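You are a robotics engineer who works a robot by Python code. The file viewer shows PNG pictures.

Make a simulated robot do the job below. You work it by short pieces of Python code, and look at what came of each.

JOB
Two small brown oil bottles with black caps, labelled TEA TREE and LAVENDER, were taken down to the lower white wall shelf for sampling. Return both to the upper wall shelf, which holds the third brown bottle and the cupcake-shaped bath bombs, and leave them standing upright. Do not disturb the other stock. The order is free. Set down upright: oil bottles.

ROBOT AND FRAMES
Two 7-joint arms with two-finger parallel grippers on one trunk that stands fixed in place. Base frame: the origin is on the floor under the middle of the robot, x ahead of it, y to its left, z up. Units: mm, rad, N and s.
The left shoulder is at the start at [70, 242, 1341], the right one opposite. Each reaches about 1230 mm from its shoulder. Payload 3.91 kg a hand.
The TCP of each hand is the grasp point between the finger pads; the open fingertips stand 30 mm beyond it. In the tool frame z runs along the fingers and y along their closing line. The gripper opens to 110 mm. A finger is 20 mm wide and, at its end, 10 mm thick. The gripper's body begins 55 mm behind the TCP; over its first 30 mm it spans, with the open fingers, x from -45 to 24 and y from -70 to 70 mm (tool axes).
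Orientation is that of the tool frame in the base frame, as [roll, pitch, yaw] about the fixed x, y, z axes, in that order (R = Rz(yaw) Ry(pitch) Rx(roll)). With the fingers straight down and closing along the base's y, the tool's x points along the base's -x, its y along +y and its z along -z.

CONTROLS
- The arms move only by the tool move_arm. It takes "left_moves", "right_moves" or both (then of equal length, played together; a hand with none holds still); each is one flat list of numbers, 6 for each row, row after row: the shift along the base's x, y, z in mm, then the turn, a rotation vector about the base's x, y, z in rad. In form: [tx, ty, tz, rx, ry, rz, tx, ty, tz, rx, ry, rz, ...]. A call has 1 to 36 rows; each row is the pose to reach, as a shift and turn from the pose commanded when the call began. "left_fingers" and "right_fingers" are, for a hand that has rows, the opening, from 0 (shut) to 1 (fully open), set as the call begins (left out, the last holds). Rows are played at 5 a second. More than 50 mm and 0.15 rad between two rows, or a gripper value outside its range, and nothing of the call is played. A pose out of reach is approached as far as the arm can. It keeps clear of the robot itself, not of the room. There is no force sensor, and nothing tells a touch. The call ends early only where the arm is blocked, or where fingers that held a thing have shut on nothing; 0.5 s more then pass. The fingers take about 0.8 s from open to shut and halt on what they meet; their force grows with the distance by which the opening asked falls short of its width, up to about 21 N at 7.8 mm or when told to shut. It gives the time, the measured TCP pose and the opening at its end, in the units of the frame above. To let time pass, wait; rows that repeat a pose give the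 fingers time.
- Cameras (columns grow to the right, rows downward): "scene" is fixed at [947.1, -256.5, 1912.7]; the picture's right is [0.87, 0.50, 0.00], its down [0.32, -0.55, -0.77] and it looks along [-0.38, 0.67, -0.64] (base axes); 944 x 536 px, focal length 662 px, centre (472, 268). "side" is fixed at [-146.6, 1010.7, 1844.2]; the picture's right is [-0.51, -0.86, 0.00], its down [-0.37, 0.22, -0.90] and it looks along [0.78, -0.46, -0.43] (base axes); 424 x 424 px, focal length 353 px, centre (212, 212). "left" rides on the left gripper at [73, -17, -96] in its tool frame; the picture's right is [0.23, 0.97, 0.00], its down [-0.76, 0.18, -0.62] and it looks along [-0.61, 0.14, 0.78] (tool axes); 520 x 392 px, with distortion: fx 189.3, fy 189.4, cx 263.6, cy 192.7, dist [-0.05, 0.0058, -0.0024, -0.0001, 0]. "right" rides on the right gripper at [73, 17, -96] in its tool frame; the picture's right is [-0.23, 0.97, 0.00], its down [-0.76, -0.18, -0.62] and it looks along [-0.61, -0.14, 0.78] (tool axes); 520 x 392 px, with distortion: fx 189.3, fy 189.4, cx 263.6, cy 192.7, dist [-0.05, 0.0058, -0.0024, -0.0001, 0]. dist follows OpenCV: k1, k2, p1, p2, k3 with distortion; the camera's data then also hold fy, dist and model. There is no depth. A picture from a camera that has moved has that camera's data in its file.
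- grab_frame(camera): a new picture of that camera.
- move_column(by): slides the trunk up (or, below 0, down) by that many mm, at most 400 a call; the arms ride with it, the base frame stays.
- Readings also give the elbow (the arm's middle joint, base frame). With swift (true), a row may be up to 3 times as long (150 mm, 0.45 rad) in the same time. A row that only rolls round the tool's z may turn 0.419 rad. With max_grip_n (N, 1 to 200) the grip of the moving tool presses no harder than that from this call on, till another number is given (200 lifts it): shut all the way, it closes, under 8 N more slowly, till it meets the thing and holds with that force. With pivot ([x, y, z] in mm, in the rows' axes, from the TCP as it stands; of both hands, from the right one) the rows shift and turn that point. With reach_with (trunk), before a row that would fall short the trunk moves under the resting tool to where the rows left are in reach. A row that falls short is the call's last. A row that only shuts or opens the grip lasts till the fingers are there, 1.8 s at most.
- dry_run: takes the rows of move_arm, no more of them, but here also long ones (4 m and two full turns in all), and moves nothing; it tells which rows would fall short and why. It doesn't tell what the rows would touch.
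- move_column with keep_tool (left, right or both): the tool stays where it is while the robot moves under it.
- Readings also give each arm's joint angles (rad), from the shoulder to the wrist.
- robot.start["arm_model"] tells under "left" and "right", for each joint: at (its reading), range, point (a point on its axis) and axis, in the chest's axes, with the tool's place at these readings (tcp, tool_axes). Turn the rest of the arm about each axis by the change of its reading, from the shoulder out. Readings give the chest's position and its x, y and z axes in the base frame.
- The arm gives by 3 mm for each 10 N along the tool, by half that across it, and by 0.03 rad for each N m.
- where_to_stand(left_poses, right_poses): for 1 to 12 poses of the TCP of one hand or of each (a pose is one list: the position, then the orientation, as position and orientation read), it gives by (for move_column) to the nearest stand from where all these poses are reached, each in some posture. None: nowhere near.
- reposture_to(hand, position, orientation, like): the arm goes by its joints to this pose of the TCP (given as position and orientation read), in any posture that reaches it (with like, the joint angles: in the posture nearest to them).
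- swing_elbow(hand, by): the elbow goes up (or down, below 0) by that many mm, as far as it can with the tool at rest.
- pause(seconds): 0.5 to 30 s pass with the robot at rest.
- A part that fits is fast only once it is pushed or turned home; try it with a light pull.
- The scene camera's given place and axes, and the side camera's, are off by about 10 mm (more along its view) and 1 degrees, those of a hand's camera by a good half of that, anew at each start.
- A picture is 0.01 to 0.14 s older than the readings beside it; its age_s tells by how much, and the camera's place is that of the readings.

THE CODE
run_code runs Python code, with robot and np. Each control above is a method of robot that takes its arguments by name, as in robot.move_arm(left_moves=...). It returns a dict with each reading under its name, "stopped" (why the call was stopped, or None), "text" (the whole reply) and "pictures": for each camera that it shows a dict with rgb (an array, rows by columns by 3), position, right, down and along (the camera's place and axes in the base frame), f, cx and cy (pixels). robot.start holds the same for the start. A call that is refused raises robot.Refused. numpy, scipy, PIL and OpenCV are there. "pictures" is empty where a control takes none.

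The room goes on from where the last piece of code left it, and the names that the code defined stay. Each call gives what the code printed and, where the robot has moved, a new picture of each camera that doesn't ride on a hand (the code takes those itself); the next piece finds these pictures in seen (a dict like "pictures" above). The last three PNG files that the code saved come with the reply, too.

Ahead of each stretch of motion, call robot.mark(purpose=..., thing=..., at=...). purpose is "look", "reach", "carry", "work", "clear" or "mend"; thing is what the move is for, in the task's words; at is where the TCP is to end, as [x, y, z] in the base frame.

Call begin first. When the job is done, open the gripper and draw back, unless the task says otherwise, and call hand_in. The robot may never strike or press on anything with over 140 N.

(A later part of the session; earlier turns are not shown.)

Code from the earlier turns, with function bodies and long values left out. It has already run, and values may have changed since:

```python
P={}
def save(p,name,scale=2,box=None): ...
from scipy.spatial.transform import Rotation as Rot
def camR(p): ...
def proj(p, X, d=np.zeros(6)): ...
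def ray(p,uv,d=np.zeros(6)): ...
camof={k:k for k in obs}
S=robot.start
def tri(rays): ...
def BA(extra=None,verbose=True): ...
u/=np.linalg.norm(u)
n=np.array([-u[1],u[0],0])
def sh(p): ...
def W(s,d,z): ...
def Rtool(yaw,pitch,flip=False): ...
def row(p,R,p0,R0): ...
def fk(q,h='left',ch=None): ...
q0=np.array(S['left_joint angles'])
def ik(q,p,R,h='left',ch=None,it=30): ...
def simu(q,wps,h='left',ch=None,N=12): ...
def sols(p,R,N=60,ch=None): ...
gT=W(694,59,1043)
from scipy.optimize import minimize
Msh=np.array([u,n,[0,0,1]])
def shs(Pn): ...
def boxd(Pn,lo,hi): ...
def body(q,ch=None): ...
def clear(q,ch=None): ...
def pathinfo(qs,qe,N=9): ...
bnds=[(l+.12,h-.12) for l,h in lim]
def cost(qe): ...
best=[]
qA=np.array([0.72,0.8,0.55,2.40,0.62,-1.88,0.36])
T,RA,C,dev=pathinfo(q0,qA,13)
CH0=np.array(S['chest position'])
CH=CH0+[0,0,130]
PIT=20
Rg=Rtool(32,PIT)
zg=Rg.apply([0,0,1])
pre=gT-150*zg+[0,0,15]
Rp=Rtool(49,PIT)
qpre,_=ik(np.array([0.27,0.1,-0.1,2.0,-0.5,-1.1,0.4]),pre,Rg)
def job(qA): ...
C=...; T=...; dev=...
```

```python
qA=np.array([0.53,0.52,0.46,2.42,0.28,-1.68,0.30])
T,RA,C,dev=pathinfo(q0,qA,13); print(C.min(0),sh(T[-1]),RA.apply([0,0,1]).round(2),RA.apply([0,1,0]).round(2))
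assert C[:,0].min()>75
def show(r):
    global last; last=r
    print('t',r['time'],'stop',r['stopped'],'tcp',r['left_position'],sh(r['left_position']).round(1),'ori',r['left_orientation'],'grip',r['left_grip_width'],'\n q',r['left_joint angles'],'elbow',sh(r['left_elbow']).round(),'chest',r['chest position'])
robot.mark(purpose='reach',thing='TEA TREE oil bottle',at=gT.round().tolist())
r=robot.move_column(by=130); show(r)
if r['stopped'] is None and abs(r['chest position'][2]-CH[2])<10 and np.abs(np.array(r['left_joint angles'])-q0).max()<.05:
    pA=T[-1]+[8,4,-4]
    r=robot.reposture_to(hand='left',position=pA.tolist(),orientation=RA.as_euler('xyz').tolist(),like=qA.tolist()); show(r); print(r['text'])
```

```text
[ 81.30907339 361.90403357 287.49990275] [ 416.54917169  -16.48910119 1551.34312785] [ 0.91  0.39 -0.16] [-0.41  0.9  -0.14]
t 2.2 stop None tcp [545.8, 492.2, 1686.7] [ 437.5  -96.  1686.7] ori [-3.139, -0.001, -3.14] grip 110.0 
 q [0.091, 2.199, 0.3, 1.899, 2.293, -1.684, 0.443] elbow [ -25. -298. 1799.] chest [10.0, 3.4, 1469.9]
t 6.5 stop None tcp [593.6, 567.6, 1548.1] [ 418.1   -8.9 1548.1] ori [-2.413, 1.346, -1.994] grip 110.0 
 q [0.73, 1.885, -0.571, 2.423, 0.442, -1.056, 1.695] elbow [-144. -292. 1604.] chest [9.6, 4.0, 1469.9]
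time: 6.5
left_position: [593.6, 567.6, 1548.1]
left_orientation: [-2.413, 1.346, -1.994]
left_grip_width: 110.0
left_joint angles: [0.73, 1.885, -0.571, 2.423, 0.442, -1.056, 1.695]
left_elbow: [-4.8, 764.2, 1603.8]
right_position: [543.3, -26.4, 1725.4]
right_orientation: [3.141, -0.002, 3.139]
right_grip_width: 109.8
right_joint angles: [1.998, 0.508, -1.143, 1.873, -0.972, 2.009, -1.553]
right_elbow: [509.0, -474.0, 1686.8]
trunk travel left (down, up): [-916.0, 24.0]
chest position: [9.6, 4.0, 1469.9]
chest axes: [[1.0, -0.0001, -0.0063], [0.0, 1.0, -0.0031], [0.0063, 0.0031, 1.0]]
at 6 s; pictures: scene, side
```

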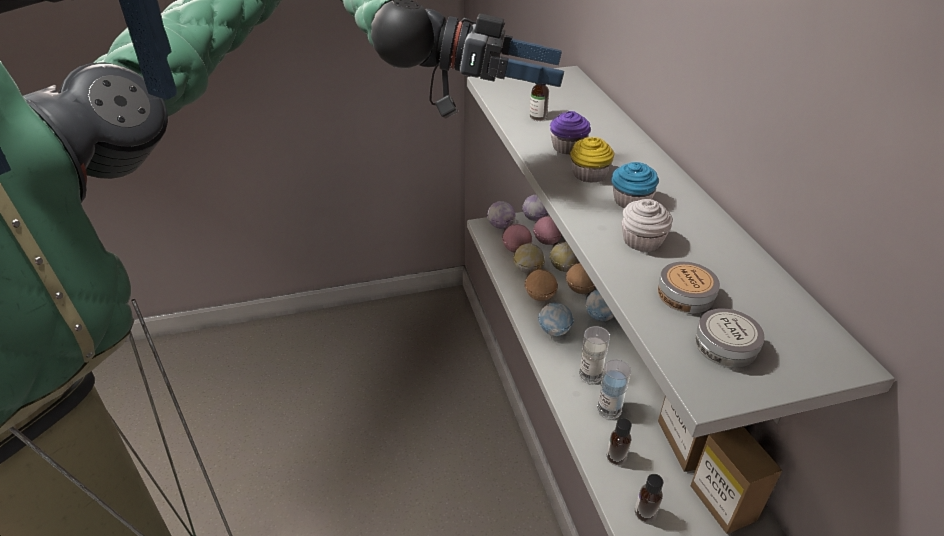

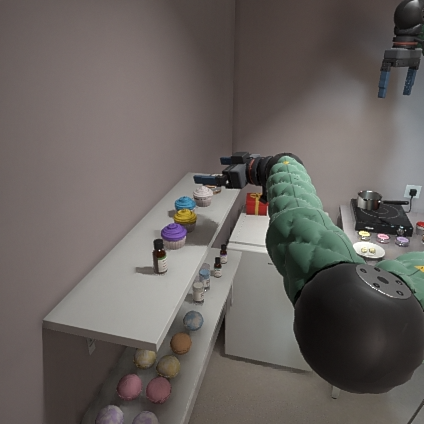

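```python
qc=np.array(last['left_joint angles']); t,R,pts,ax=fk(qc); print(t,last['left_position'],np.degrees((R*Rot.from_euler('xyz',last['left_orientation']).inv()).magnitude()))
ss=sols(t,R,150)
ss=[s for s in ss if s[1][5]<0]
for m,q,e in ss: print('  ',round(m,2),q.round(2),e.round(),sh(e).round())
q=qc.copy(); prev=None
for i in range(100):
    tt,RR,pts,ax=fk(q); J=np.r_[np.cross(ax,(tt-pts)/1000).T,ax.T*.3]; v=np.linalg.svd(J)[2][-1]
    if prev is None:
        if fk(q+.01*v)[2][3][2]>pts[3][2]: v=-v
    elif v@prev<0: v=-v
    prev=v; q,e=ik(q+.05*v,t,R)
    if i%8==0: print(q.round(2),fk(q)[2][3].round(),round(e,1))
r=robot.grab_frame(camera='left'); P['l1']=r['pictures']['left']; save(P['l1'],'l.png')
```

```text
[ 585.1460953   562.74546035 1554.45201771] [593.6, 567.6, 1548.1] 0.4138199561501567
   0.09 [ 0.61  0.39  0.5   2.42  0.21 -1.73  0.14] [ 382.  463. 1086.] [ 342. -233. 1086.]
   0.09 [ 0.6   0.41  0.49  2.42  0.23 -1.72  0.18] [ 372.  476. 1086.] [ 325. -230. 1086.]
   0.09 [ 0.64  0.34  0.51  2.42  0.19 -1.74  0.09] [ 396.  442. 1087.] [ 368. -237. 1087.]
   0.09 [ 0.53  0.53  0.46  2.42  0.29 -1.68  0.31] [ 330.  531. 1093.] [ 258. -221. 1093.]
   0.09 [ 0.74  0.19  0.58  2.42  0.1  -1.76 -0.1 ] [ 448.  364. 1101.] [ 459. -256. 1101.]
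   0.09 [ 0.48  0.62  0.44  2.42  0.32 -1.65  0.41] [ 300.  569. 1104.] [ 209. -216. 1104.]
   0.09 [ 0.81  0.08  0.63  2.42  0.04 -1.77 -0.24] [ 480.  308. 1122.] [ 521. -273. 1122.]
   0.09 [ 0.39  0.77  0.42  2.42  0.38 -1.59  0.58] [ 247.  628. 1133.] [ 130. -211. 1133.]
   0.09 [ 0.26  0.96  0.41  2.42  0.44 -1.5   0.79] [ 179.  695. 1193.] [  35. -211. 1193.]
   0.09 [ 0.26  0.97  0.41  2.42  0.44 -1.5   0.79] [ 177.  697. 1195.] [  32. -211. 1195.]
   0.09 [ 0.25  0.97  0.41  2.42  0.44 -1.5   0.79] [ 177.  697. 1196.] [  32. -212. 1196.]
   0.09 [ 0.25  0.98  0.42  2.42  0.44 -1.49  0.8 ] [ 175.  699. 1198.] [  29. -212. 1198.]
   0.09 [ 1.03 -0.17  0.8   2.42 -0.13 -1.76 -0.61] [ 544.  178. 1215.] [ 658. -320. 1215.]
   0.09 [ 0.01  1.2   0.51  2.42  0.48 -1.37  1.04] [ 105.  753. 1292.] [ -59. -223. 1292.]
   0.09 [-0.04  1.23  0.54  2.42  0.49 -1.36  1.08] [  95.  759. 1308.] [ -70. -225. 1308.]
   0.09 [-0.14  1.28  0.6   2.42  0.49 -1.33  1.13] [  82.  766. 1332.] [ -85. -230. 1332.]
   0.0 [ 2.97  1.85 -2.51  2.42  0.49 -1.32  1.15] [  77.  769. 1340.] [ -89. -231. 1340.]
   0.0 [ 2.97  1.85 -2.51  2.42  0.49 -1.32  1.15] [  77.  769. 1340.] [ -89. -231. 1340.]
   0.0 [ 2.97  1.85 -2.51  2.42  0.49 -1.32  1.15] [  77.  769. 1340.] [ -89. -231. 1340.]
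   0.03 [ 2.94  1.84 -2.49  2.42  0.49 -1.31  1.16] [  74.  770. 1347.] [ -93. -232. 1347.]
   0.09 [-0.26  1.32  0.7   2.42  0.49 -1.3   1.18] [  69.  772. 1357.] [ -98. -234. 1357.]
   0.09 [ 2.64  1.77 -2.25  2.42  0.49 -1.26  1.25] [  53.  778. 1391.] [-113. -241. 1391.]
   0.09 [-0.65  1.39  1.02  2.42  0.49 -1.25  1.29] [  47.  780. 1408.] [-119. -245. 1408.]
   0.09 [ 2.49  1.75 -2.11  2.42  0.49 -1.25  1.29] [  46.  780. 1409.] [-120. -245. 1409.]
   0.09 [-0.71  1.4   1.08  2.42  0.49 -1.24  1.3 ] [  44.  781. 1413.] [-121. -246. 1413.]
   0.09 [ 2.42  1.74 -2.05  2.42  0.49 -1.24  1.3 ] [  44.  781. 1415.] [-122. -246. 1415.]
   0.09 [ 2.39  1.74 -2.02  2.42  0.49 -1.24  1.31] [  43.  781. 1418.] [-123. -247. 1418.]
   0.09 [ 2.37  1.74 -2.01  2.42  0.49 -1.23  1.31] [  42.  781. 1419.] [-123. -247. 1419.]
   0.09 [ 2.36  1.74 -2.    2.42  0.49 -1.23  1.31] [  42.  781. 1420.] [-124. -247. 1420.]
   0.09 [-0.79  1.41  1.15  2.42  0.49 -1.23  1.32] [  41.  782. 1421.] [-124. -247. 1421.]
   0.09 [ 2.29  1.73 -1.93  2.42  0.49 -1.23  1.33] [  39.  782. 1427.] [-126. -249. 1427.]
   0.09 [-0.95  1.41  1.29  2.42  0.49 -1.22  1.34] [  36.  782. 1434.] [-128. -250. 1434.]
   0.09 [ 2.16  1.73 -1.82  2.42  0.49 -1.22  1.35] [  35.  782. 1437.] [-129. -251. 1437.]
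   0.09 [-1.05  1.42  1.39  2.42  0.49 -1.21  1.36] [  34.  783. 1442.] [-130. -252. 1442.]
   0.0 [-1.15  1.42  1.48  2.42  0.49 -1.2   1.37] [  31.  783. 1450.] [-132. -254. 1450.]
   0.09 [ 1.88  1.72 -1.56  2.42  0.49 -1.19  1.39] [  28.  783. 1458.] [-134. -256. 1458.]
   0.09 [ 1.73  1.72 -1.42  2.42  0.49 -1.18  1.42] [  24.  783. 1470.] [-137. -259. 1470.]
   0.09 [ 1.68  1.72 -1.38  2.42  0.49 -1.18  1.42] [  23.  783. 1473.] [-137. -259. 1473.]
   0.09 [ 1.67  1.72 -1.37  2.42  0.49 -1.18  1.42] [  23.  783. 1474.] [-138. -260. 1474.]
   0.09 [ 1.56  1.73 -1.27  2.42  0.48 -1.17  1.44] [  20.  782. 1483.] [-139. -262. 1483.]
   0.09 [ 1.53  1.73 -1.24  2.42  0.48 -1.17  1.45] [  20.  782. 1485.] [-140. -262. 1485.]
   0.09 [ 1.34  1.74 -1.07  2.42  0.48 -1.15  1.48] [  15.  781. 1502.] [-142. -267. 1502.]
   0.09 [ 1.31  1.75 -1.04  2.42  0.48 -1.15  1.49] [  14.  781. 1506.] [-143. -267. 1506.]
   0.09 [ 1.1   1.78 -0.86  2.42  0.47 -1.12  1.54] [   8.  778. 1530.] [-145. -274. 1530.]
   0.09 [ 1.01  1.79 -0.79  2.42  0.47 -1.11  1.57] [   5.  776. 1542.] [-146. -277. 1542.]
   0.09 [ 0.91  1.82 -0.7   2.42  0.46 -1.09  1.6 ] [   1.  773. 1560.] [-146. -282. 1560.]
   0.09 [ 0.72  1.89 -0.56  2.42  0.44 -1.05  1.7 ] [  -6.  762. 1606.] [-144. -295. 1606.]
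   0.09 [ 0.65  1.93 -0.52  2.42  0.43 -1.03  1.75] [  -8.  756. 1627.] [-141. -301. 1627.]
   0.09 [ 0.49  2.05 -0.44  2.42  0.38 -0.97  1.92] [ -12.  729. 1696.] [-125. -322. 1696.]
   0.09 [ 0.34  2.23 -0.41  2.42  0.29 -0.9   2.16] [  -5.  678. 1785.] [ -84. -353. 1785.]
   0.02 [ 0.15  2.55 -0.44  2.42  0.09 -0.83  2.64] [  39.  559. 1910.] [  32. -407. 1910.]
   0.0 [ 0.14  2.57 -0.45  2.42  0.07 -0.83  2.67] [  43.  551. 1916.] [  40. -410. 1916.]
   0.0 [ 0.14  2.57 -0.45  2.42  0.07 -0.83  2.67] [  43.  551. 1916.] [  40. -410. 1916.]
   0.0 [ 0.14  2.57 -0.45  2.42  0.07 -0.83  2.67] [  43.  551. 1916.] [  40. -410. 1916.]
   0.0 [ 0.14  2.57 -0.45  2.42  0.07 -0.83  2.67] [  43.  551. 1916.] [  40. -410. 1916.]
   0.0 [ 0.14  2.57 -0.45  2.42  0.07 -0.83  2.67] [  43.  551. 1916.] [  40. -410. 1916.]
   0.0 [ 0.14  2.57 -0.45  2.42  0.07 -0.83  2.67] [  43.  551. 1916.] [  40. -410. 1916.]
   0.0 [ 0.14  2.57 -0.45  2.42  0.07 -0.83  2.67] [  43.  551. 1916.] [  40. -410. 1916.]
   0.0 [ 0.14  2.57 -0.45  2.42  0.07 -0.83  2.67] [  43.  551. 1916.] [  40. -410. 1916.]
[ 0.76  1.87 -0.59  2.42  0.45 -1.06  1.67] [  -4.  765. 1593.] 0.0
[ 1.05  1.78 -0.82  2.42  0.47 -1.12  1.55] [   6.  777. 1536.] 0.0
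[ 1.35  1.74 -1.08  2.42  0.48 -1.15  1.48] [  15.  781. 1502.] 0.0
[ 1.64  1.72 -1.34  2.42  0.49 -1.18  1.43] [  22.  782. 1476.] 0.0
[ 1.93  1.72 -1.61  2.42  0.49 -1.2   1.38] [  29.  783. 1454.] 0.0
[ 2.22  1.73 -1.88  2.42  0.49 -1.22  1.34] [  37.  782. 1432.] 0.0
[ 2.52  1.75 -2.14  2.42  0.49 -1.25  1.28] [  48.  780. 1405.] 0.0
[ 2.81  1.8  -2.39  2.42  0.49 -1.29  1.21] [  64.  775. 1368.] 0.0
[ 2.97  1.85 -2.51  2.42  0.49 -1.32  1.15] [  77.  769. 1340.] 0.1
[ 2.97  1.85 -2.51  2.42  0.49 -1.32  1.15] [  77.  769. 1340.] 0.1
[ 2.97  1.85 -2.51  2.42  0.49 -1.32  1.15] [  77.  769. 1340.] 0.1
[ 2.97  1.85 -2.51  2.42  0.49 -1.32  1.15] [  77.  769. 1340.] 0.1
[ 2.97  1.85 -2.51  2.42  0.49 -1.32  1.15] [  77.  769. 1340.] 0.1
at 6 s; pictures: l.png
```

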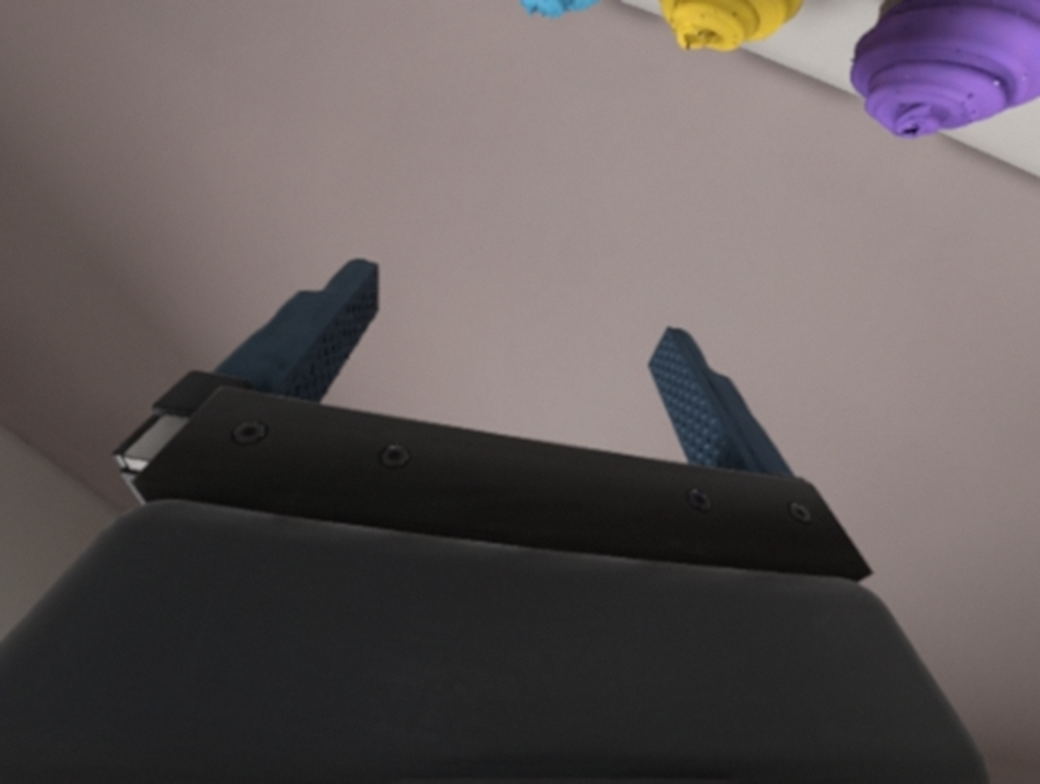

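```python
from scipy.interpolate import CubicSpline, PchipInterpolator
def cur(): return np.array(last['left_position']),Rot.from_euler('xyz',last['left_orientation'])
def plan(wps,step=40,start=None,nmin=3):
    p,R=start or cur()
    K=np.array([np.zeros(6)]+[row(a,b,p,R) for a,b in wps])
    w=np.array([1,1,1,330,330,330]); seg=lambda A: np.maximum(np.linalg.norm(np.diff(A[:,:3],axis=0),axis=1),330*np.linalg.norm(np.diff(A[:,3:],axis=0),axis=1))
    t=np.r_[0,np.cumsum(seg(K))]; Ks=np.c_[K[:,:3]@Msh.T,K[:,3:]]
    F=PchipInterpolator(t,Ks)(np.linspace(0,t[-1],600)); F[:,:3]=F[:,:3]@Msh
    L=np.r_[0,np.cumsum(seg(F))]
    for N in range(nmin,37):
        i=np.arange(N); v=np.minimum(1,np.minimum((i+.7)/2.7,(N-1-i+.6)/3.6))
        if L[-1]*v.max()/v.sum()<=step: break
    s=np.cumsum(v)/v.sum()*L[-1]
    return np.array([np.interp(s,L,F[:,k]) for k in range(6)]).T,p,R
toolpts=np.array([[x,y,30] for x in(-10,10) for y in(-65,65)]+[[x,y,z] for x in(-45,24) for y in(-75,75) for z in(-55,-110)]+[[90,-17,-85],[105,-17,-110],[-70,0,-80]])
def check(pl,q=None,every=2):
    rows,p,R=pl; q=np.array(last['left_joint angles']) if q is None else q
    for i,rw in enumerate(rows):
        q,e=ik(q,p+rw[:3]-[9,4,-6],Rot.from_rotvec(rw[3:])*R)
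        if i%every==0 or i==len(rows)-1: print(i,sh(p+rw[:3]).round(),q.round(2),round(e,1),'elb',sh(fk(q)[2][3]).round(),'clr',round(clear(q)[2]))
    return q
def go(pl,**k):
    r=robot.move_arm(left_moves=pl[0].ravel().round(4).tolist(),**k); show(r); return r
pl=plan([(W(510,-60,1515),Rtool(22,10)),(W(585,-100,1440),Rtool(22,10))]); check(pl,every=1)
print(robot.dry_run(left_moves=pl[0].ravel().tolist())['text'])
```

```text
0 [ 426.  -13. 1547.] [ 0.71  1.87 -0.54  2.43  0.45 -1.08  1.67] 0.0 elb [-140. -286. 1597.] clr 84
1 [ 446.  -24. 1542.] [ 0.67  1.8  -0.48  2.44  0.45 -1.15  1.6 ] 0.0 elb [-126. -262. 1576.] clr 82
2 [ 476.  -41. 1532.] [ 0.6   1.66 -0.37  2.47  0.44 -1.27  1.46] 0.0 elb [ -98. -221. 1520.] clr 79
3 [ 505.  -57. 1518.] [ 0.58  1.46 -0.3   2.48  0.38 -1.42  1.29] 0.0 elb [ -52. -180. 1429.] clr 75
4 [ 532.  -72. 1500.] [ 0.62  1.3  -0.35  2.49  0.3  -1.52  1.2 ] 0.0 elb [  -3. -157. 1363.] clr 71
5 [ 557.  -85. 1476.] [ 0.65  1.2  -0.42  2.5   0.22 -1.58  1.18] 0.0 elb [  32. -147. 1325.] clr 69
6 [ 573.  -94. 1457.] [ 0.65  1.15 -0.47  2.5   0.15 -1.61  1.17] 0.0 elb [  52. -145. 1304.] clr 70
7 [ 582.  -98. 1445.] [ 0.65  1.12 -0.5   2.5   0.11 -1.62  1.17] 0.0 elb [  63. -144. 1291.] clr 73
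8 [ 585. -100. 1440.] [ 0.65  1.11 -0.51  2.5   0.1  -1.62  1.17] 0.1 elb [  67. -144. 1287.] clr 75
every row is in reach
at 6 s; pictures: scene, side
```

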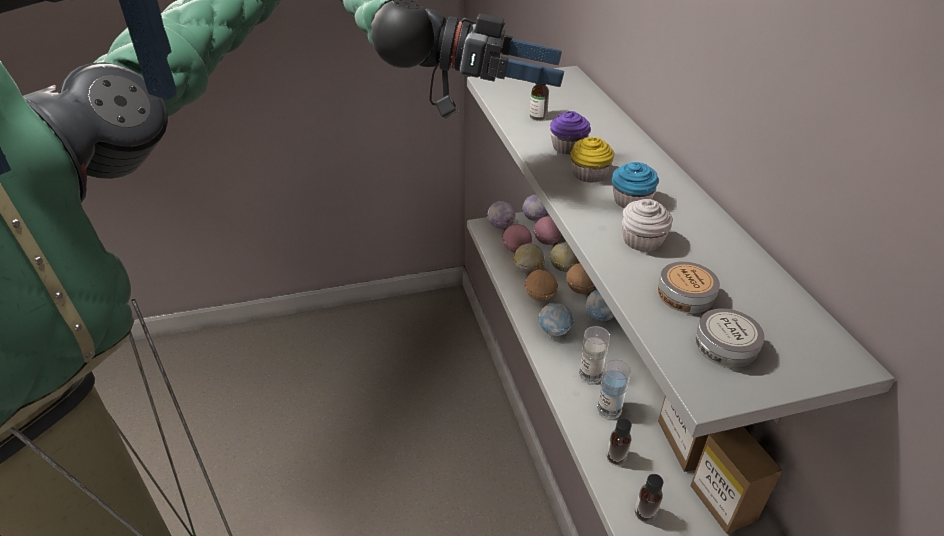

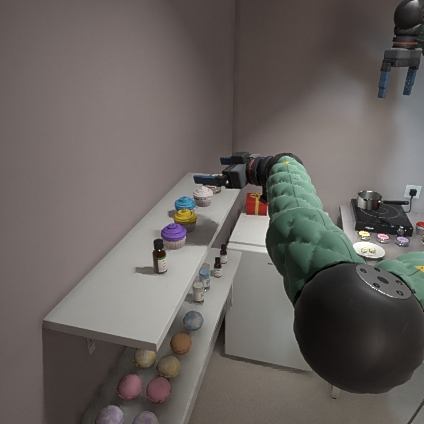

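```python
pl=plan([(W(510,-52,1515),Rtool(25,10)),(W(585,-90,1430),Rtool(27,10))]); check(pl)
robot.mark(purpose='reach',thing='TEA TREE oil bottle',at=gT.round().tolist())
r=go(pl,left_fingers=0.66); print(r['pictures'].keys())
```

```text
0 [ 427.  -13. 1547.] [ 0.71  1.86 -0.54  2.43  0.45 -1.09  1.66] 0.0 elb [-139. -284. 1595.] clr 84
2 [ 479.  -37. 1531.] [ 0.58  1.59 -0.33  2.46  0.42 -1.35  1.41] 0.0 elb [ -84. -205. 1490.] clr 78
4 [ 536.  -65. 1495.] [ 0.64  1.24 -0.37  2.48  0.25 -1.6   1.18] 0.0 elb [  19. -150. 1341.] clr 65
6 [ 574.  -84. 1449.] [ 0.66  1.11 -0.49  2.48  0.08 -1.68  1.17] 0.0 elb [  70. -142. 1288.] clr 69
8 [ 585.  -90. 1430.] [ 0.65  1.08 -0.53  2.47  0.02 -1.69  1.17] 0.1 elb [  83. -143. 1273.] clr 73
t 8.9 stop None tcp [654.3, 391.2, 1428.8] [ 585.6  -90.9 1428.8] ori [3.106, 1.4, -2.706] grip 73.1 
 q [0.705, 1.121, -0.609, 2.477, 0.031, -1.691, 1.225] elbow [  72. -137. 1299.] chest [11.5, 2.8, 1470.1]
dict_keys([])
at 9 s; pictures: scene, side
```

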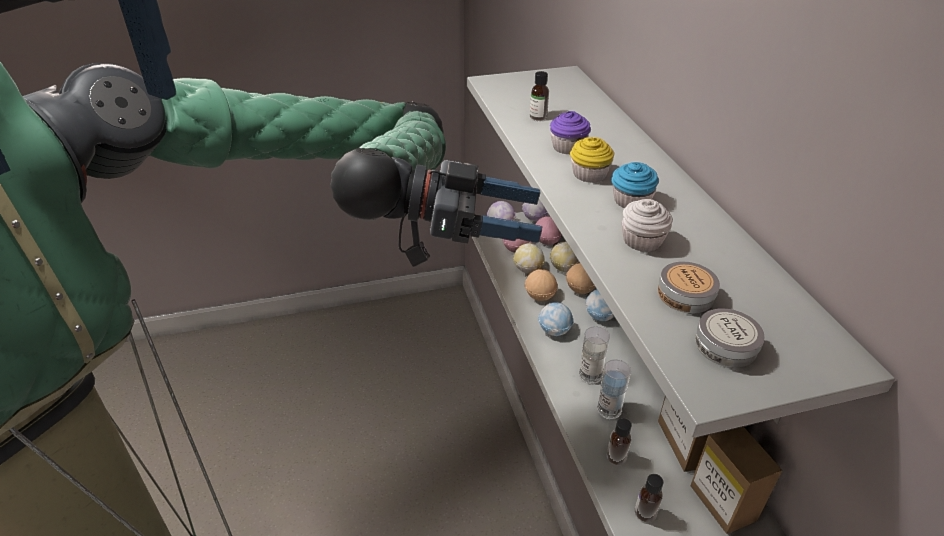

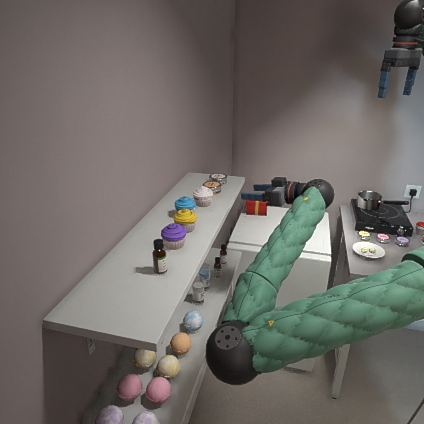

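```python
def snap(name):
    r=robot.grab_frame(camera='left'); P[name]=r['pictures']['left']; camof[name]='left'; POSE[name]=cur()
    for c in('scene','side'): P[name+c]=robot.grab_frame(camera=c)['pictures'][c]; camof[name+c]=c
POSE={}
snap('l2'); save(P['l2'],'l.png')
pre=gT-125*zg+[0,0,25]
pl=plan([(W(640,-105,1290),Rtool(29,15)),(pre,Rg)]); q=check(pl)
print('--'); q=check(plan([(gT,Rg)],start=(pre,Rg)),q,4)
pT=W(133,68,1395)
print('--'); q=check(plan([(gT+[0,0,30]-10*n,Rg),(W(655,-70,1160),Rg),(W(600,-85,1340),Rtool(29,15)),(W(520,-50,1470),Rtool(29,12)),(W(330,0,1520),Rtool(38,12)),(W(160,20,1490),Rtool(47,18)),(pT+[0,0,25],Rp)],start=(gT,Rg)),q,3)
print('--'); q=check(plan([(W(137,0,1440),Rp),(W(330,0,1520),Rtool(38,12)),(W(540,-55,1470),Rtool(29,12)),(W(690,-100,1310),Rtool(29,15)),(pre+100*u,Rg),(gT+100*u,Rg)],start=(pT,Rp)),q,3)
```

```text
0 [ 590.  -93. 1420.] [ 0.7   1.1  -0.62  2.47  0.02 -1.7   1.22] 0.0 elb [  80. -137. 1289.] clr 68
2 [ 615. -102. 1367.] [ 0.67  1.03 -0.7   2.44 -0.07 -1.72  1.25] 0.0 elb [ 105. -143. 1254.] clr 54
4 [ 638. -105. 1297.] [ 0.61  0.97 -0.77  2.38 -0.16 -1.71  1.3 ] 0.0 elb [ 121. -156. 1217.] clr 67
6 [ 654.  -97. 1225.] [ 0.55  0.93 -0.82  2.29 -0.23 -1.67  1.36] 0.0 elb [ 125. -171. 1190.] clr 121
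8 [ 664.  -75. 1156.] [ 0.5   0.9  -0.85  2.18 -0.27 -1.59  1.42] 0.0 elb [ 126. -184. 1170.] clr 75
10 [ 667.  -58. 1116.] [ 0.48  0.89 -0.86  2.11 -0.29 -1.54  1.46] 0.0 elb [ 126. -190. 1162.] clr 47
11 [ 667.  -55. 1111.] [ 0.48  0.89 -0.86  2.1  -0.29 -1.53  1.46] 0.0 elb [ 126. -191. 1160.] clr 44
--
0 [ 669.  -48. 1107.] [ 0.48  0.89 -0.86  2.08 -0.29 -1.52  1.47] 0.1 elb [ 126. -191. 1160.] clr 37
4 [ 690.   42. 1053.] [ 0.52  0.85 -0.86  1.84 -0.29 -1.32  1.5 ] 0.0 elb [ 149. -187. 1156.] clr -48
6 [ 694.   59. 1043.] [ 0.53  0.84 -0.87  1.79 -0.29 -1.28  1.5 ] 0.0 elb [ 155. -186. 1154.] clr -38
--
0 [ 694.   56. 1053.] [ 0.53  0.85 -0.86  1.81 -0.28 -1.3   1.49] 0.0 elb [ 154. -184. 1157.] clr -48
3 [ 679.  -18. 1119.] [ 0.52  0.89 -0.85  2.03 -0.25 -1.48  1.45] 0.0 elb [ 135. -182. 1168.] clr 11
6 [ 641.  -77. 1204.] [ 0.52  0.96 -0.8   2.26 -0.19 -1.64  1.39] 0.0 elb [ 108. -173. 1196.] clr 104
9 [ 608.  -85. 1319.] [ 0.6   1.06 -0.71  2.4  -0.07 -1.68  1.31] 0.0 elb [  84. -152. 1251.] clr 39
12 [ 559.  -68. 1426.] [ 0.68  1.2  -0.56  2.46  0.13 -1.67  1.27] 0.0 elb [  40. -144. 1322.] clr 54
15 [ 469.  -34. 1493.] [ 0.58  1.56 -0.4   2.47  0.36 -1.47  1.42] 0.1 elb [ -77. -198. 1472.] clr 45
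18 [ 356.   -5. 1519.] [ 0.65  2.01 -0.61  2.45  0.43 -1.2   1.71] 0.1 elb [-149. -329. 1656.] clr 63
21 [ 238.    9. 1512.] [ 0.78  2.24 -0.87  2.42  0.43 -1.    1.79] 0.0 elb [-180. -439. 1709.] clr 55
24 [ 143.   38. 1463.] [ 0.82  2.3  -1.07  2.33  0.4  -0.88  1.81] 0.0 elb [-189. -472. 1712.] clr 4
27 [ 133.   68. 1420.] [ 0.82  2.22 -1.14  2.27  0.33 -0.88  1.84] 0.1 elb [-190. -439. 1688.] clr -12
--
0 [ 133.   59. 1400.] [ 0.84  2.21 -1.19  2.29  0.28 -0.9   1.87] 0.0 elb [-193. -437. 1680.] clr -12
3 [ 156.    0. 1463.] [ 0.84  2.33 -1.07  2.42  0.4  -0.92  1.84] 0.0 elb [-191. -491. 1719.] clr 7
6 [ 264.   -0. 1510.] [ 0.77  2.2  -0.83  2.45  0.42 -1.05  1.79] 0.0 elb [-176. -418. 1700.] clr 53
9 [ 380.   -5. 1516.] [ 0.61  1.95 -0.55  2.45  0.43 -1.23  1.68] 0.0 elb [-138. -303. 1637.] clr 60
12 [ 490.  -39. 1489.] [ 0.46  1.37 -0.21  2.46  0.31 -1.56  1.26] 0.0 elb [ -36. -175. 1382.] clr 45
15 [ 590.  -71. 1437.] [ 0.67  1.03 -0.49  2.43  0.06 -1.73  1.12] 0.0 elb [ 103. -141. 1260.] clr 57
18 [ 665.  -96. 1350.] [ 0.66  0.86 -0.67  2.35 -0.14 -1.75  1.15] 0.0 elb [ 173. -153. 1196.] clr 47
21 [ 719.  -95. 1247.] [ 0.6   0.76 -0.78  2.21 -0.27 -1.68  1.23] 0.0 elb [ 204. -179. 1148.] clr 100
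24 [ 757.  -68. 1139.] [ 0.55  0.69 -0.83  2.01 -0.33 -1.58  1.32] 0.0 elb [ 223. -204. 1114.] clr 63
27 [ 787.   10. 1061.] [ 0.57  0.65 -0.84  1.76 -0.35 -1.38  1.39] 0.0 elb [ 244. -207. 1108.] clr -22
30 [ 794.   59. 1043.] [ 0.6   0.65 -0.84  1.64 -0.34 -1.28  1.41] 0.0 elb [ 255. -202. 1114.] clr -38
at 9 s; pictures: l.png
```

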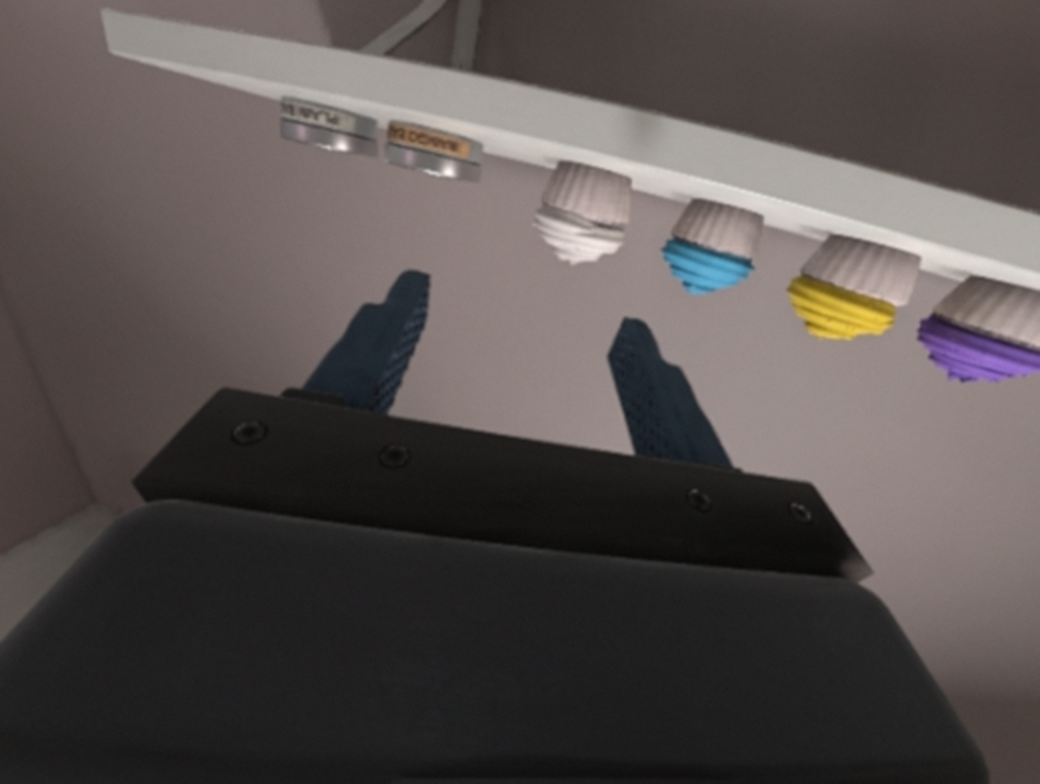

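```python
def swing(q,zt):
    t,R=fk(q)[:2]
    while fk(q)[2][3][2]>zt:
        tt,RR,pts,ax=fk(q); J=np.r_[np.cross(ax,(tt-pts)/1000).T,ax.T*.3]; v=np.linalg.svd(J)[2][-1]
        if v[1]>0: v=-v
        q,e=ik(q+.02*v,t,R)
    return q
def camgap(q):
    t,R,pts,ax=fk(q); c=t+R.apply([85,-17,-105]); v=c-pts[5]; return np.linalg.norm(np.cross(v,ax[4]))
print('camgap start',camgap(q0),'like',camgap(qA))
for zt in(1150,1090):
    q=swing(np.array(last['left_joint angles']),zt); print('swing',zt,q.round(2),camgap(q))
    for wp in [(pre,Rg),(gT,Rg),(W(655,-70,1160),Rg),(W(600,-85,1340),Rtool(29,12)),(W(520,-45,1460),Rtool(29,8)),(W(330,5,1500),Rtool(38,8)),(W(160,20,1480),Rtool(47,15)),(pT,Rp),(W(137,-5,1440),Rtool(49,15)),(W(58,68,1395),Rp)]:
        q=simu(q,[wp]); print('     gap',round(camgap(q)))
im=np.array(P['l2']['rgb']).astype(float); im=np.clip((im-90)*3.5,0,255)
save({'rgb':im},'a.png',5,(30,0,290,110)); save({'rgb':im},'b.png',5,(260,40,520,200)); save(P['l2scene'],'c.png',5,(380,140,600,290))
```

```text
camgap start 92.48994203539509 like 86.72025539922487
swing 1150 [ 0.46  0.82 -0.25  2.48 -0.1  -1.68  0.87] 110.17346281494851
tcp [ 667.  -55. 1111.] q [ 0.22  0.64 -0.46  2.07 -0.42 -1.39  1.15] err 0.0 elbow [ 197.  551. 1044.] [ 149. -301. 1044.] wrist [ 627. -229. 1176.]
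     gap 121
tcp [ 694.   59. 1043.] q [ 0.31  0.62 -0.46  1.76 -0.41 -1.16  1.21] err 0.0 elbow [ 237.  542. 1051.] [ 184. -279. 1051.] wrist [ 654. -115. 1108.]
     gap 120
tcp [ 655.  -70. 1160.] q [ 0.23  0.66 -0.44  2.17 -0.38 -1.48  1.1 ] err 0.0 elbow [ 204.  561. 1053.] [ 147. -289. 1053.] wrist [ 615. -244. 1225.]
     gap 120
tcp [ 600.  -85. 1340.] q [ 0.33  0.78 -0.31  2.4  -0.23 -1.59  0.96] err 0.0 elbow [ 230.  616. 1113.] [ 126. -231. 1113.] wrist [ 549. -264. 1380.]
     gap 116
tcp [ 520.  -45. 1460.] q [ 0.35  0.95 -0.05  2.44  0.02 -1.56  0.9 ] err 0.0 elbow [ 213.  681. 1186.] [  69. -198. 1186.] wrist [ 468. -226. 1486.]
     gap 115
tcp [ 330.    5. 1500.] q [-0.06  0.95  0.61  2.43  0.23 -1.46  0.74] err 0.0 elbow [  82.  696. 1174.] [ -35. -280. 1174.] wrist [ 307. -182. 1526.]
     gap 114
tcp [ 160.   20. 1480.] q [-0.22  0.81  1.01  2.37  0.39 -1.49  0.51] err 0.0 elbow [  13.  655. 1124.] [ -55. -357. 1124.] wrist [ 166. -163. 1529.]
     gap 106
tcp [ 133.   68. 1395.] q [-0.26  0.73  0.97  2.25  0.34 -1.38  0.48] err 0.1 elbow [  -8.  625. 1095.] [ -49. -393. 1095.] wrist [ 145. -110. 1460.]
     gap 110
tcp [ 137.   -5. 1440.] q [-0.28  0.7   1.06  2.42  0.35 -1.45  0.48] err 0.1 elbow [ -21.  614. 1087.] [ -50. -410. 1087.] wrist [ 150. -188. 1489.]
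     gap 107
tcp [  58.   68. 1395.] q [-0.31  0.69  1.13  2.2   0.46 -1.32  0.36] err 0.1 elbow [ -36.  613. 1090.] [ -60. -421. 1090.] wrist [  70. -110. 1460.]
     gap 111
swing 1090 [ 0.42  0.65 -0.14  2.48 -0.16 -1.66  0.69] 104.36682580122766
tcp [ 667.  -55. 1111.] q [ 0.14  0.49 -0.32  2.07 -0.48 -1.32  0.99] err 0.0 elbow [174. 487. 998.] [ 178. -362.  998.] wrist [ 627. -229. 1176.]
     gap 121
tcp [ 694.   59. 1043.] q [ 0.25  0.49 -0.31  1.76 -0.46 -1.1   1.06] err 0.0 elbow [ 221.  487. 1012.] [ 211. -328. 1012.] wrist [ 654. -115. 1108.]
     gap 121
tcp [ 655.  -70. 1160.] q [ 0.16  0.51 -0.3   2.17 -0.44 -1.41  0.94] err 0.0 elbow [ 182.  496. 1005.] [ 178. -350. 1005.] wrist [ 615. -244. 1225.]
     gap 119
tcp [ 600.  -85. 1340.] q [ 0.27  0.62 -0.19  2.4  -0.28 -1.54  0.78] err 0.0 elbow [ 226.  549. 1052.] [ 170. -282. 1052.] wrist [ 549. -264. 1379.]
     gap 113
tcp [ 520.  -45. 1460.] q [ 0.35  0.75  0.04  2.44 -0.03 -1.56  0.69] err 0.0 elbow [ 238.  613. 1113.] [ 134. -227. 1113.] wrist [ 468. -226. 1486.]
     gap 109
tcp [ 330.    5. 1500.] q [ 0.08  0.82  0.58  2.43  0.2  -1.5   0.57] err 0.0 elbow [ 130.  651. 1119.] [  31. -277. 1119.] wrist [ 307. -182. 1526.]
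     gap 108
tcp [ 160.   20. 1480.] q [-0.07  0.74  0.98  2.37  0.35 -1.54  0.38] err 0.0 elbow [  63.  630. 1091.] [  -1. -340. 1091.] wrist [ 166. -163. 1529.]
     gap 99
tcp [ 133.   68. 1395.] q [-0.12  0.66  0.96  2.25  0.31 -1.43  0.35] err 0.1 elbow [  41.  596. 1061.] [   6. -379. 1061.] wrist [ 145. -110. 1460.]
     gap 105
tcp [ 137.   -5. 1440.] q [-0.14  0.63  1.03  2.42  0.33 -1.49  0.35] err 0.1 elbow [  30.  589. 1056.] [   4. -392. 1056.] wrist [ 150. -188. 1489.]
     gap 101
tcp [  58.   68. 1395.] q [-0.17  0.64  1.11  2.2   0.43 -1.37  0.24] err 0.1 elbow [  14.  592. 1060.] [  -9. -401. 1060.] wrist [  70. -110. 1460.]
     gap 105
at 9 s; pictures: a.png, b.png, c.png
```

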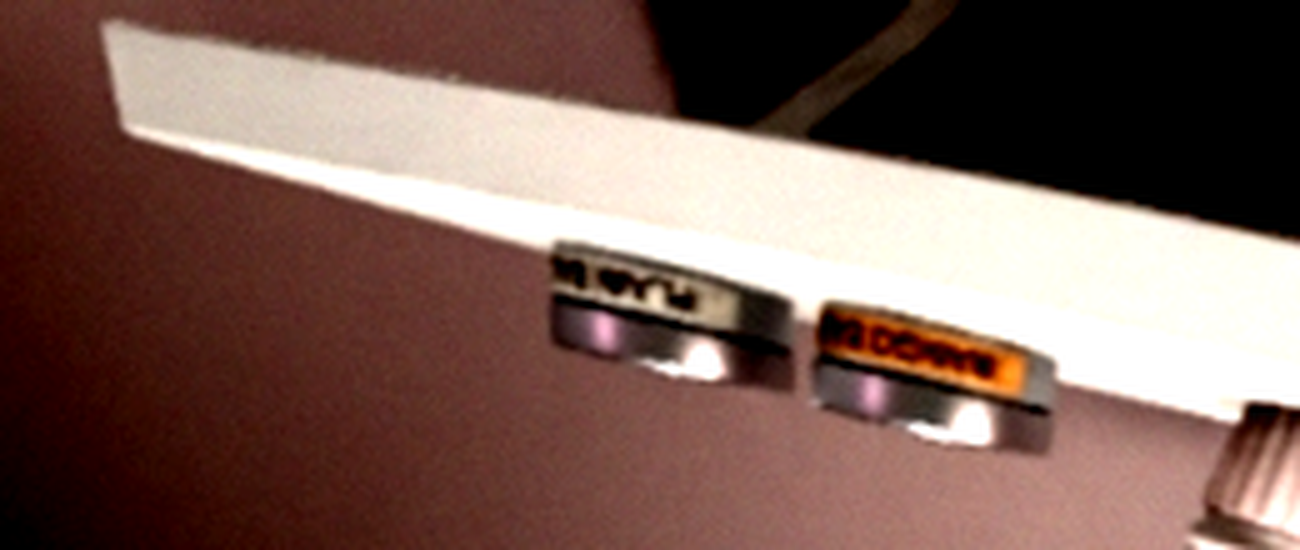

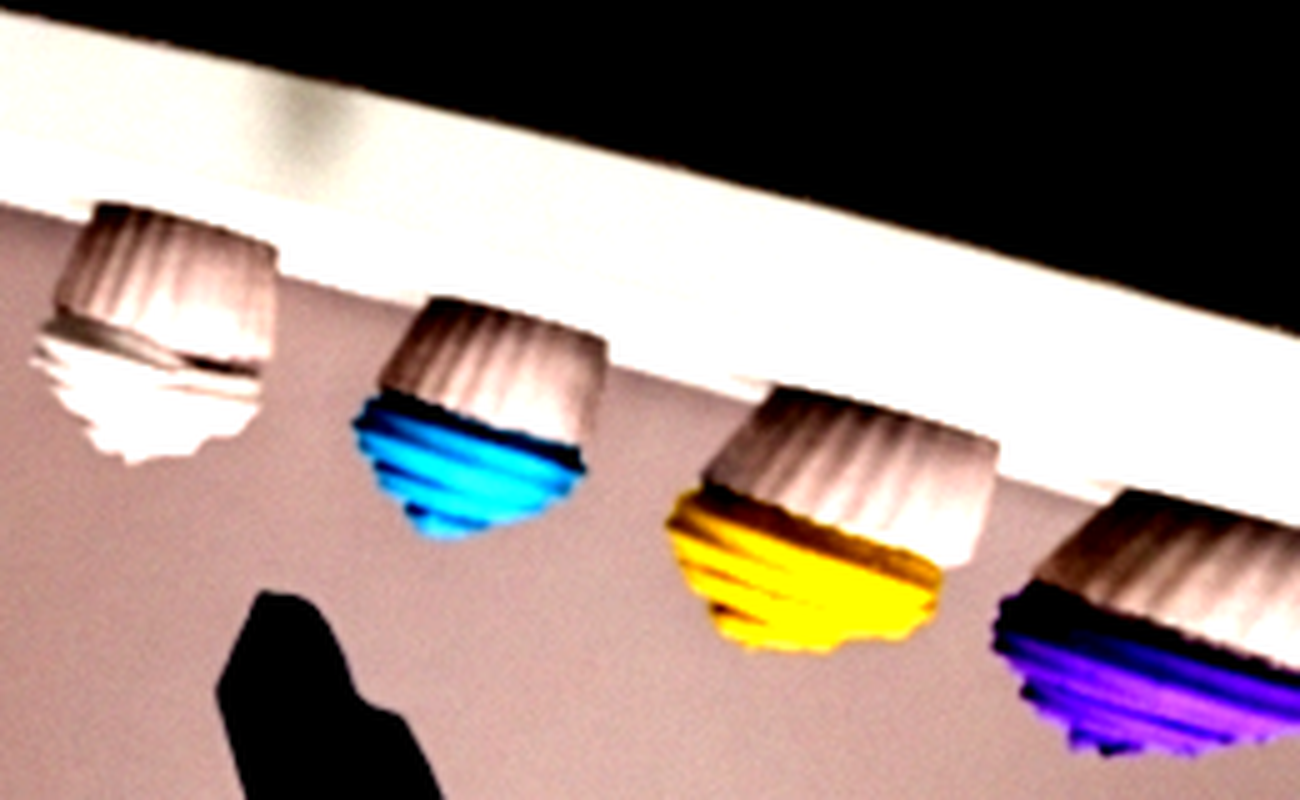

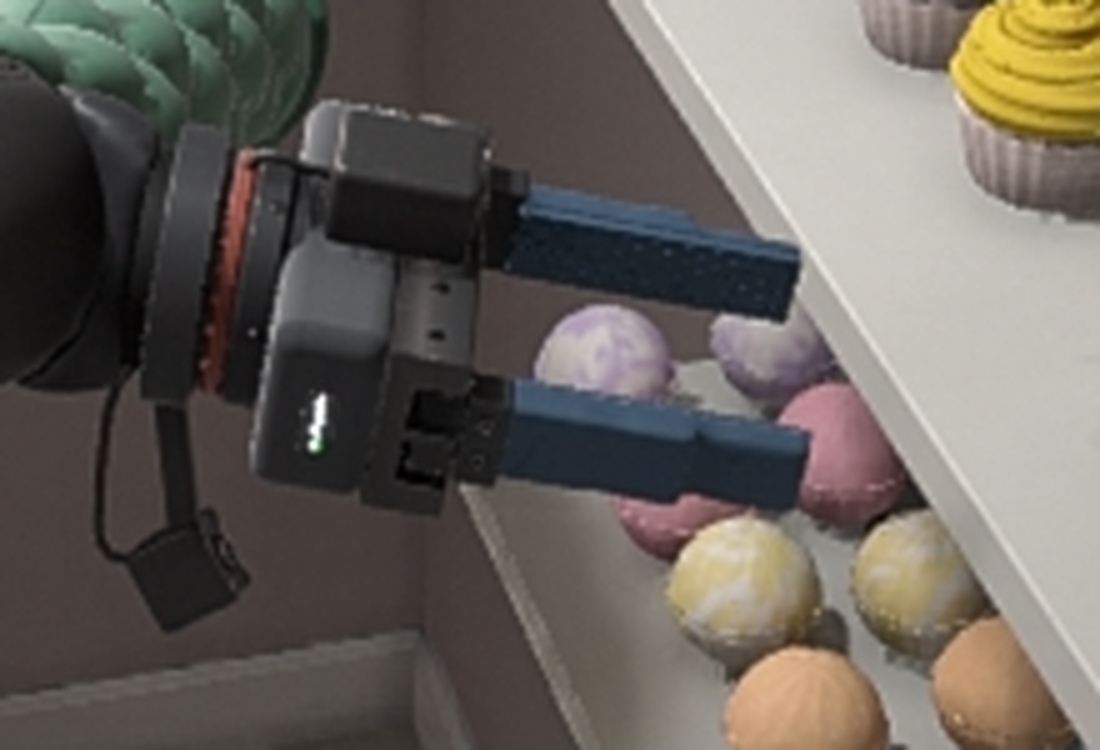

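```python
r=robot.swing_elbow(hand='left',by=-170); show(r)
pre=gT-115*zg+[0,0,5]
pl=plan([(W(635,-110,1290),Rtool(29,15)),(W(655,-90,1150),Rg),(pre,Rg)]); q=check(pl,every=4)
assert r['stopped'] is None and r['left_elbow'][2]<1250
r=go(pl); snap('l3'); save(P['l3'],'l.png',2.5)
```

```text
t 10.5 stop None tcp [655.0, 391.6, 1430.6] [ 585.9  -90.2 1430.6] ori [3.103, 1.396, -2.709] grip 73.1 
 q [0.45, 0.791, -0.227, 2.477, -0.101, -1.674, 0.838] elbow [ 152. -198. 1141.] chest [12.4, 1.8, 1470.9]
0 [ 590.  -93. 1422.] [ 0.45  0.78 -0.25  2.47 -0.11 -1.69  0.84] 0.0 elb [ 158. -200. 1135.] clr 69
4 [ 633. -110. 1299.] [ 0.33  0.69 -0.39  2.39 -0.31 -1.64  0.95] 0.0 elb [ 161. -252. 1080.] clr 70
8 [ 654.  -92. 1156.] [ 0.21  0.64 -0.45  2.22 -0.41 -1.52  1.09] 0.0 elb [ 145. -302. 1044.] clr 91
12 [ 670.  -46. 1087.] [ 0.2   0.63 -0.47  2.05 -0.44 -1.37  1.17] 0.0 elb [ 145. -307. 1040.] clr 35
t 13.5 stop None tcp [746.0, 364.5, 1085.4] [ 669.4  -45.1 1085.4] ori [-3.132, 1.227, -2.571] grip 73.1 
 q [0.192, 0.634, -0.461, 2.049, -0.454, -1.354, 1.18] elbow [ 146. -306. 1040.] chest [11.1, 1.7, 1470.9]
at 14 s; pictures: scene, side, l.png
```

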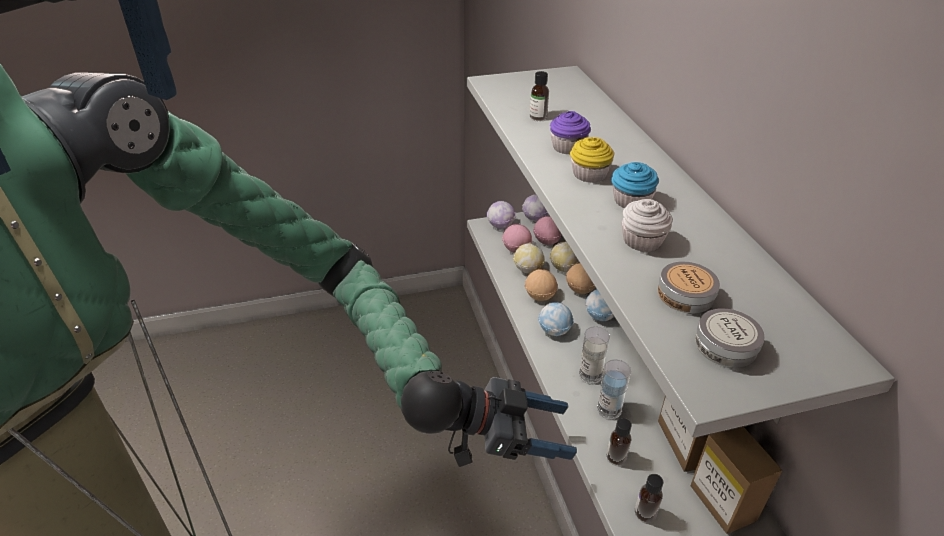

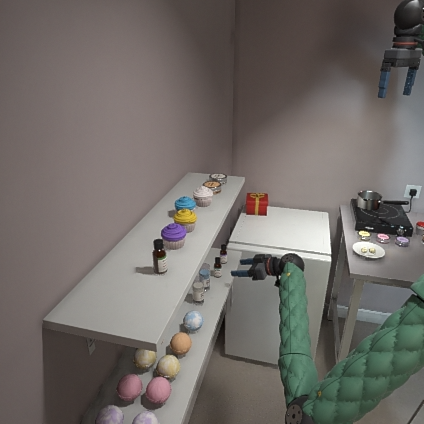

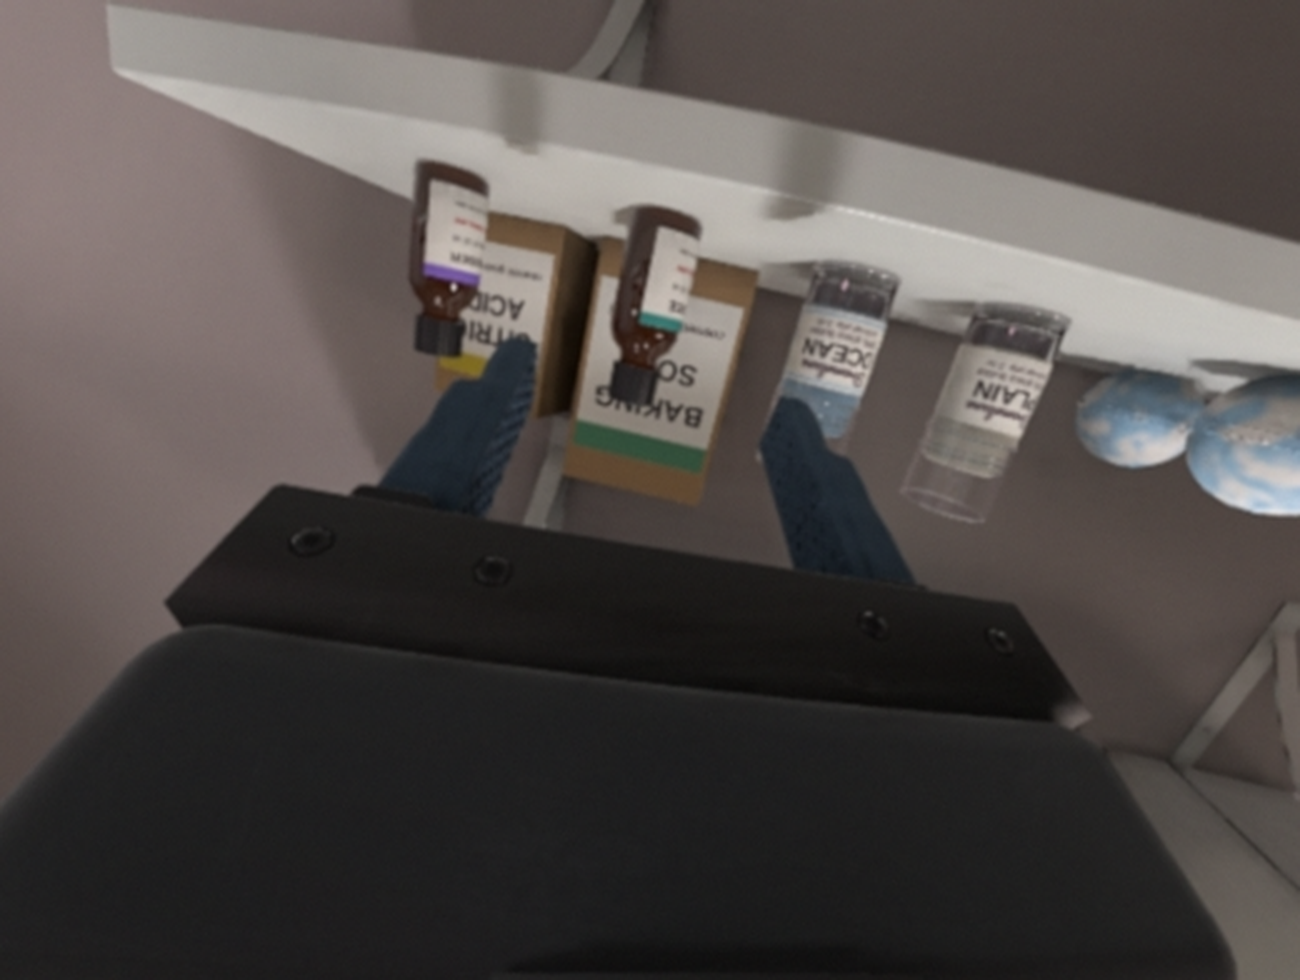

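```python
save(P['l3'],'a.png',7,(150,50,340,200)); save(P['l3scene'],'b.png',8,(510,380,680,480)); save(P['l3side'],'c.png',10,(205,235,285,295))
```

```text
at 14 s; pictures: a.png, b.png, c.png
```

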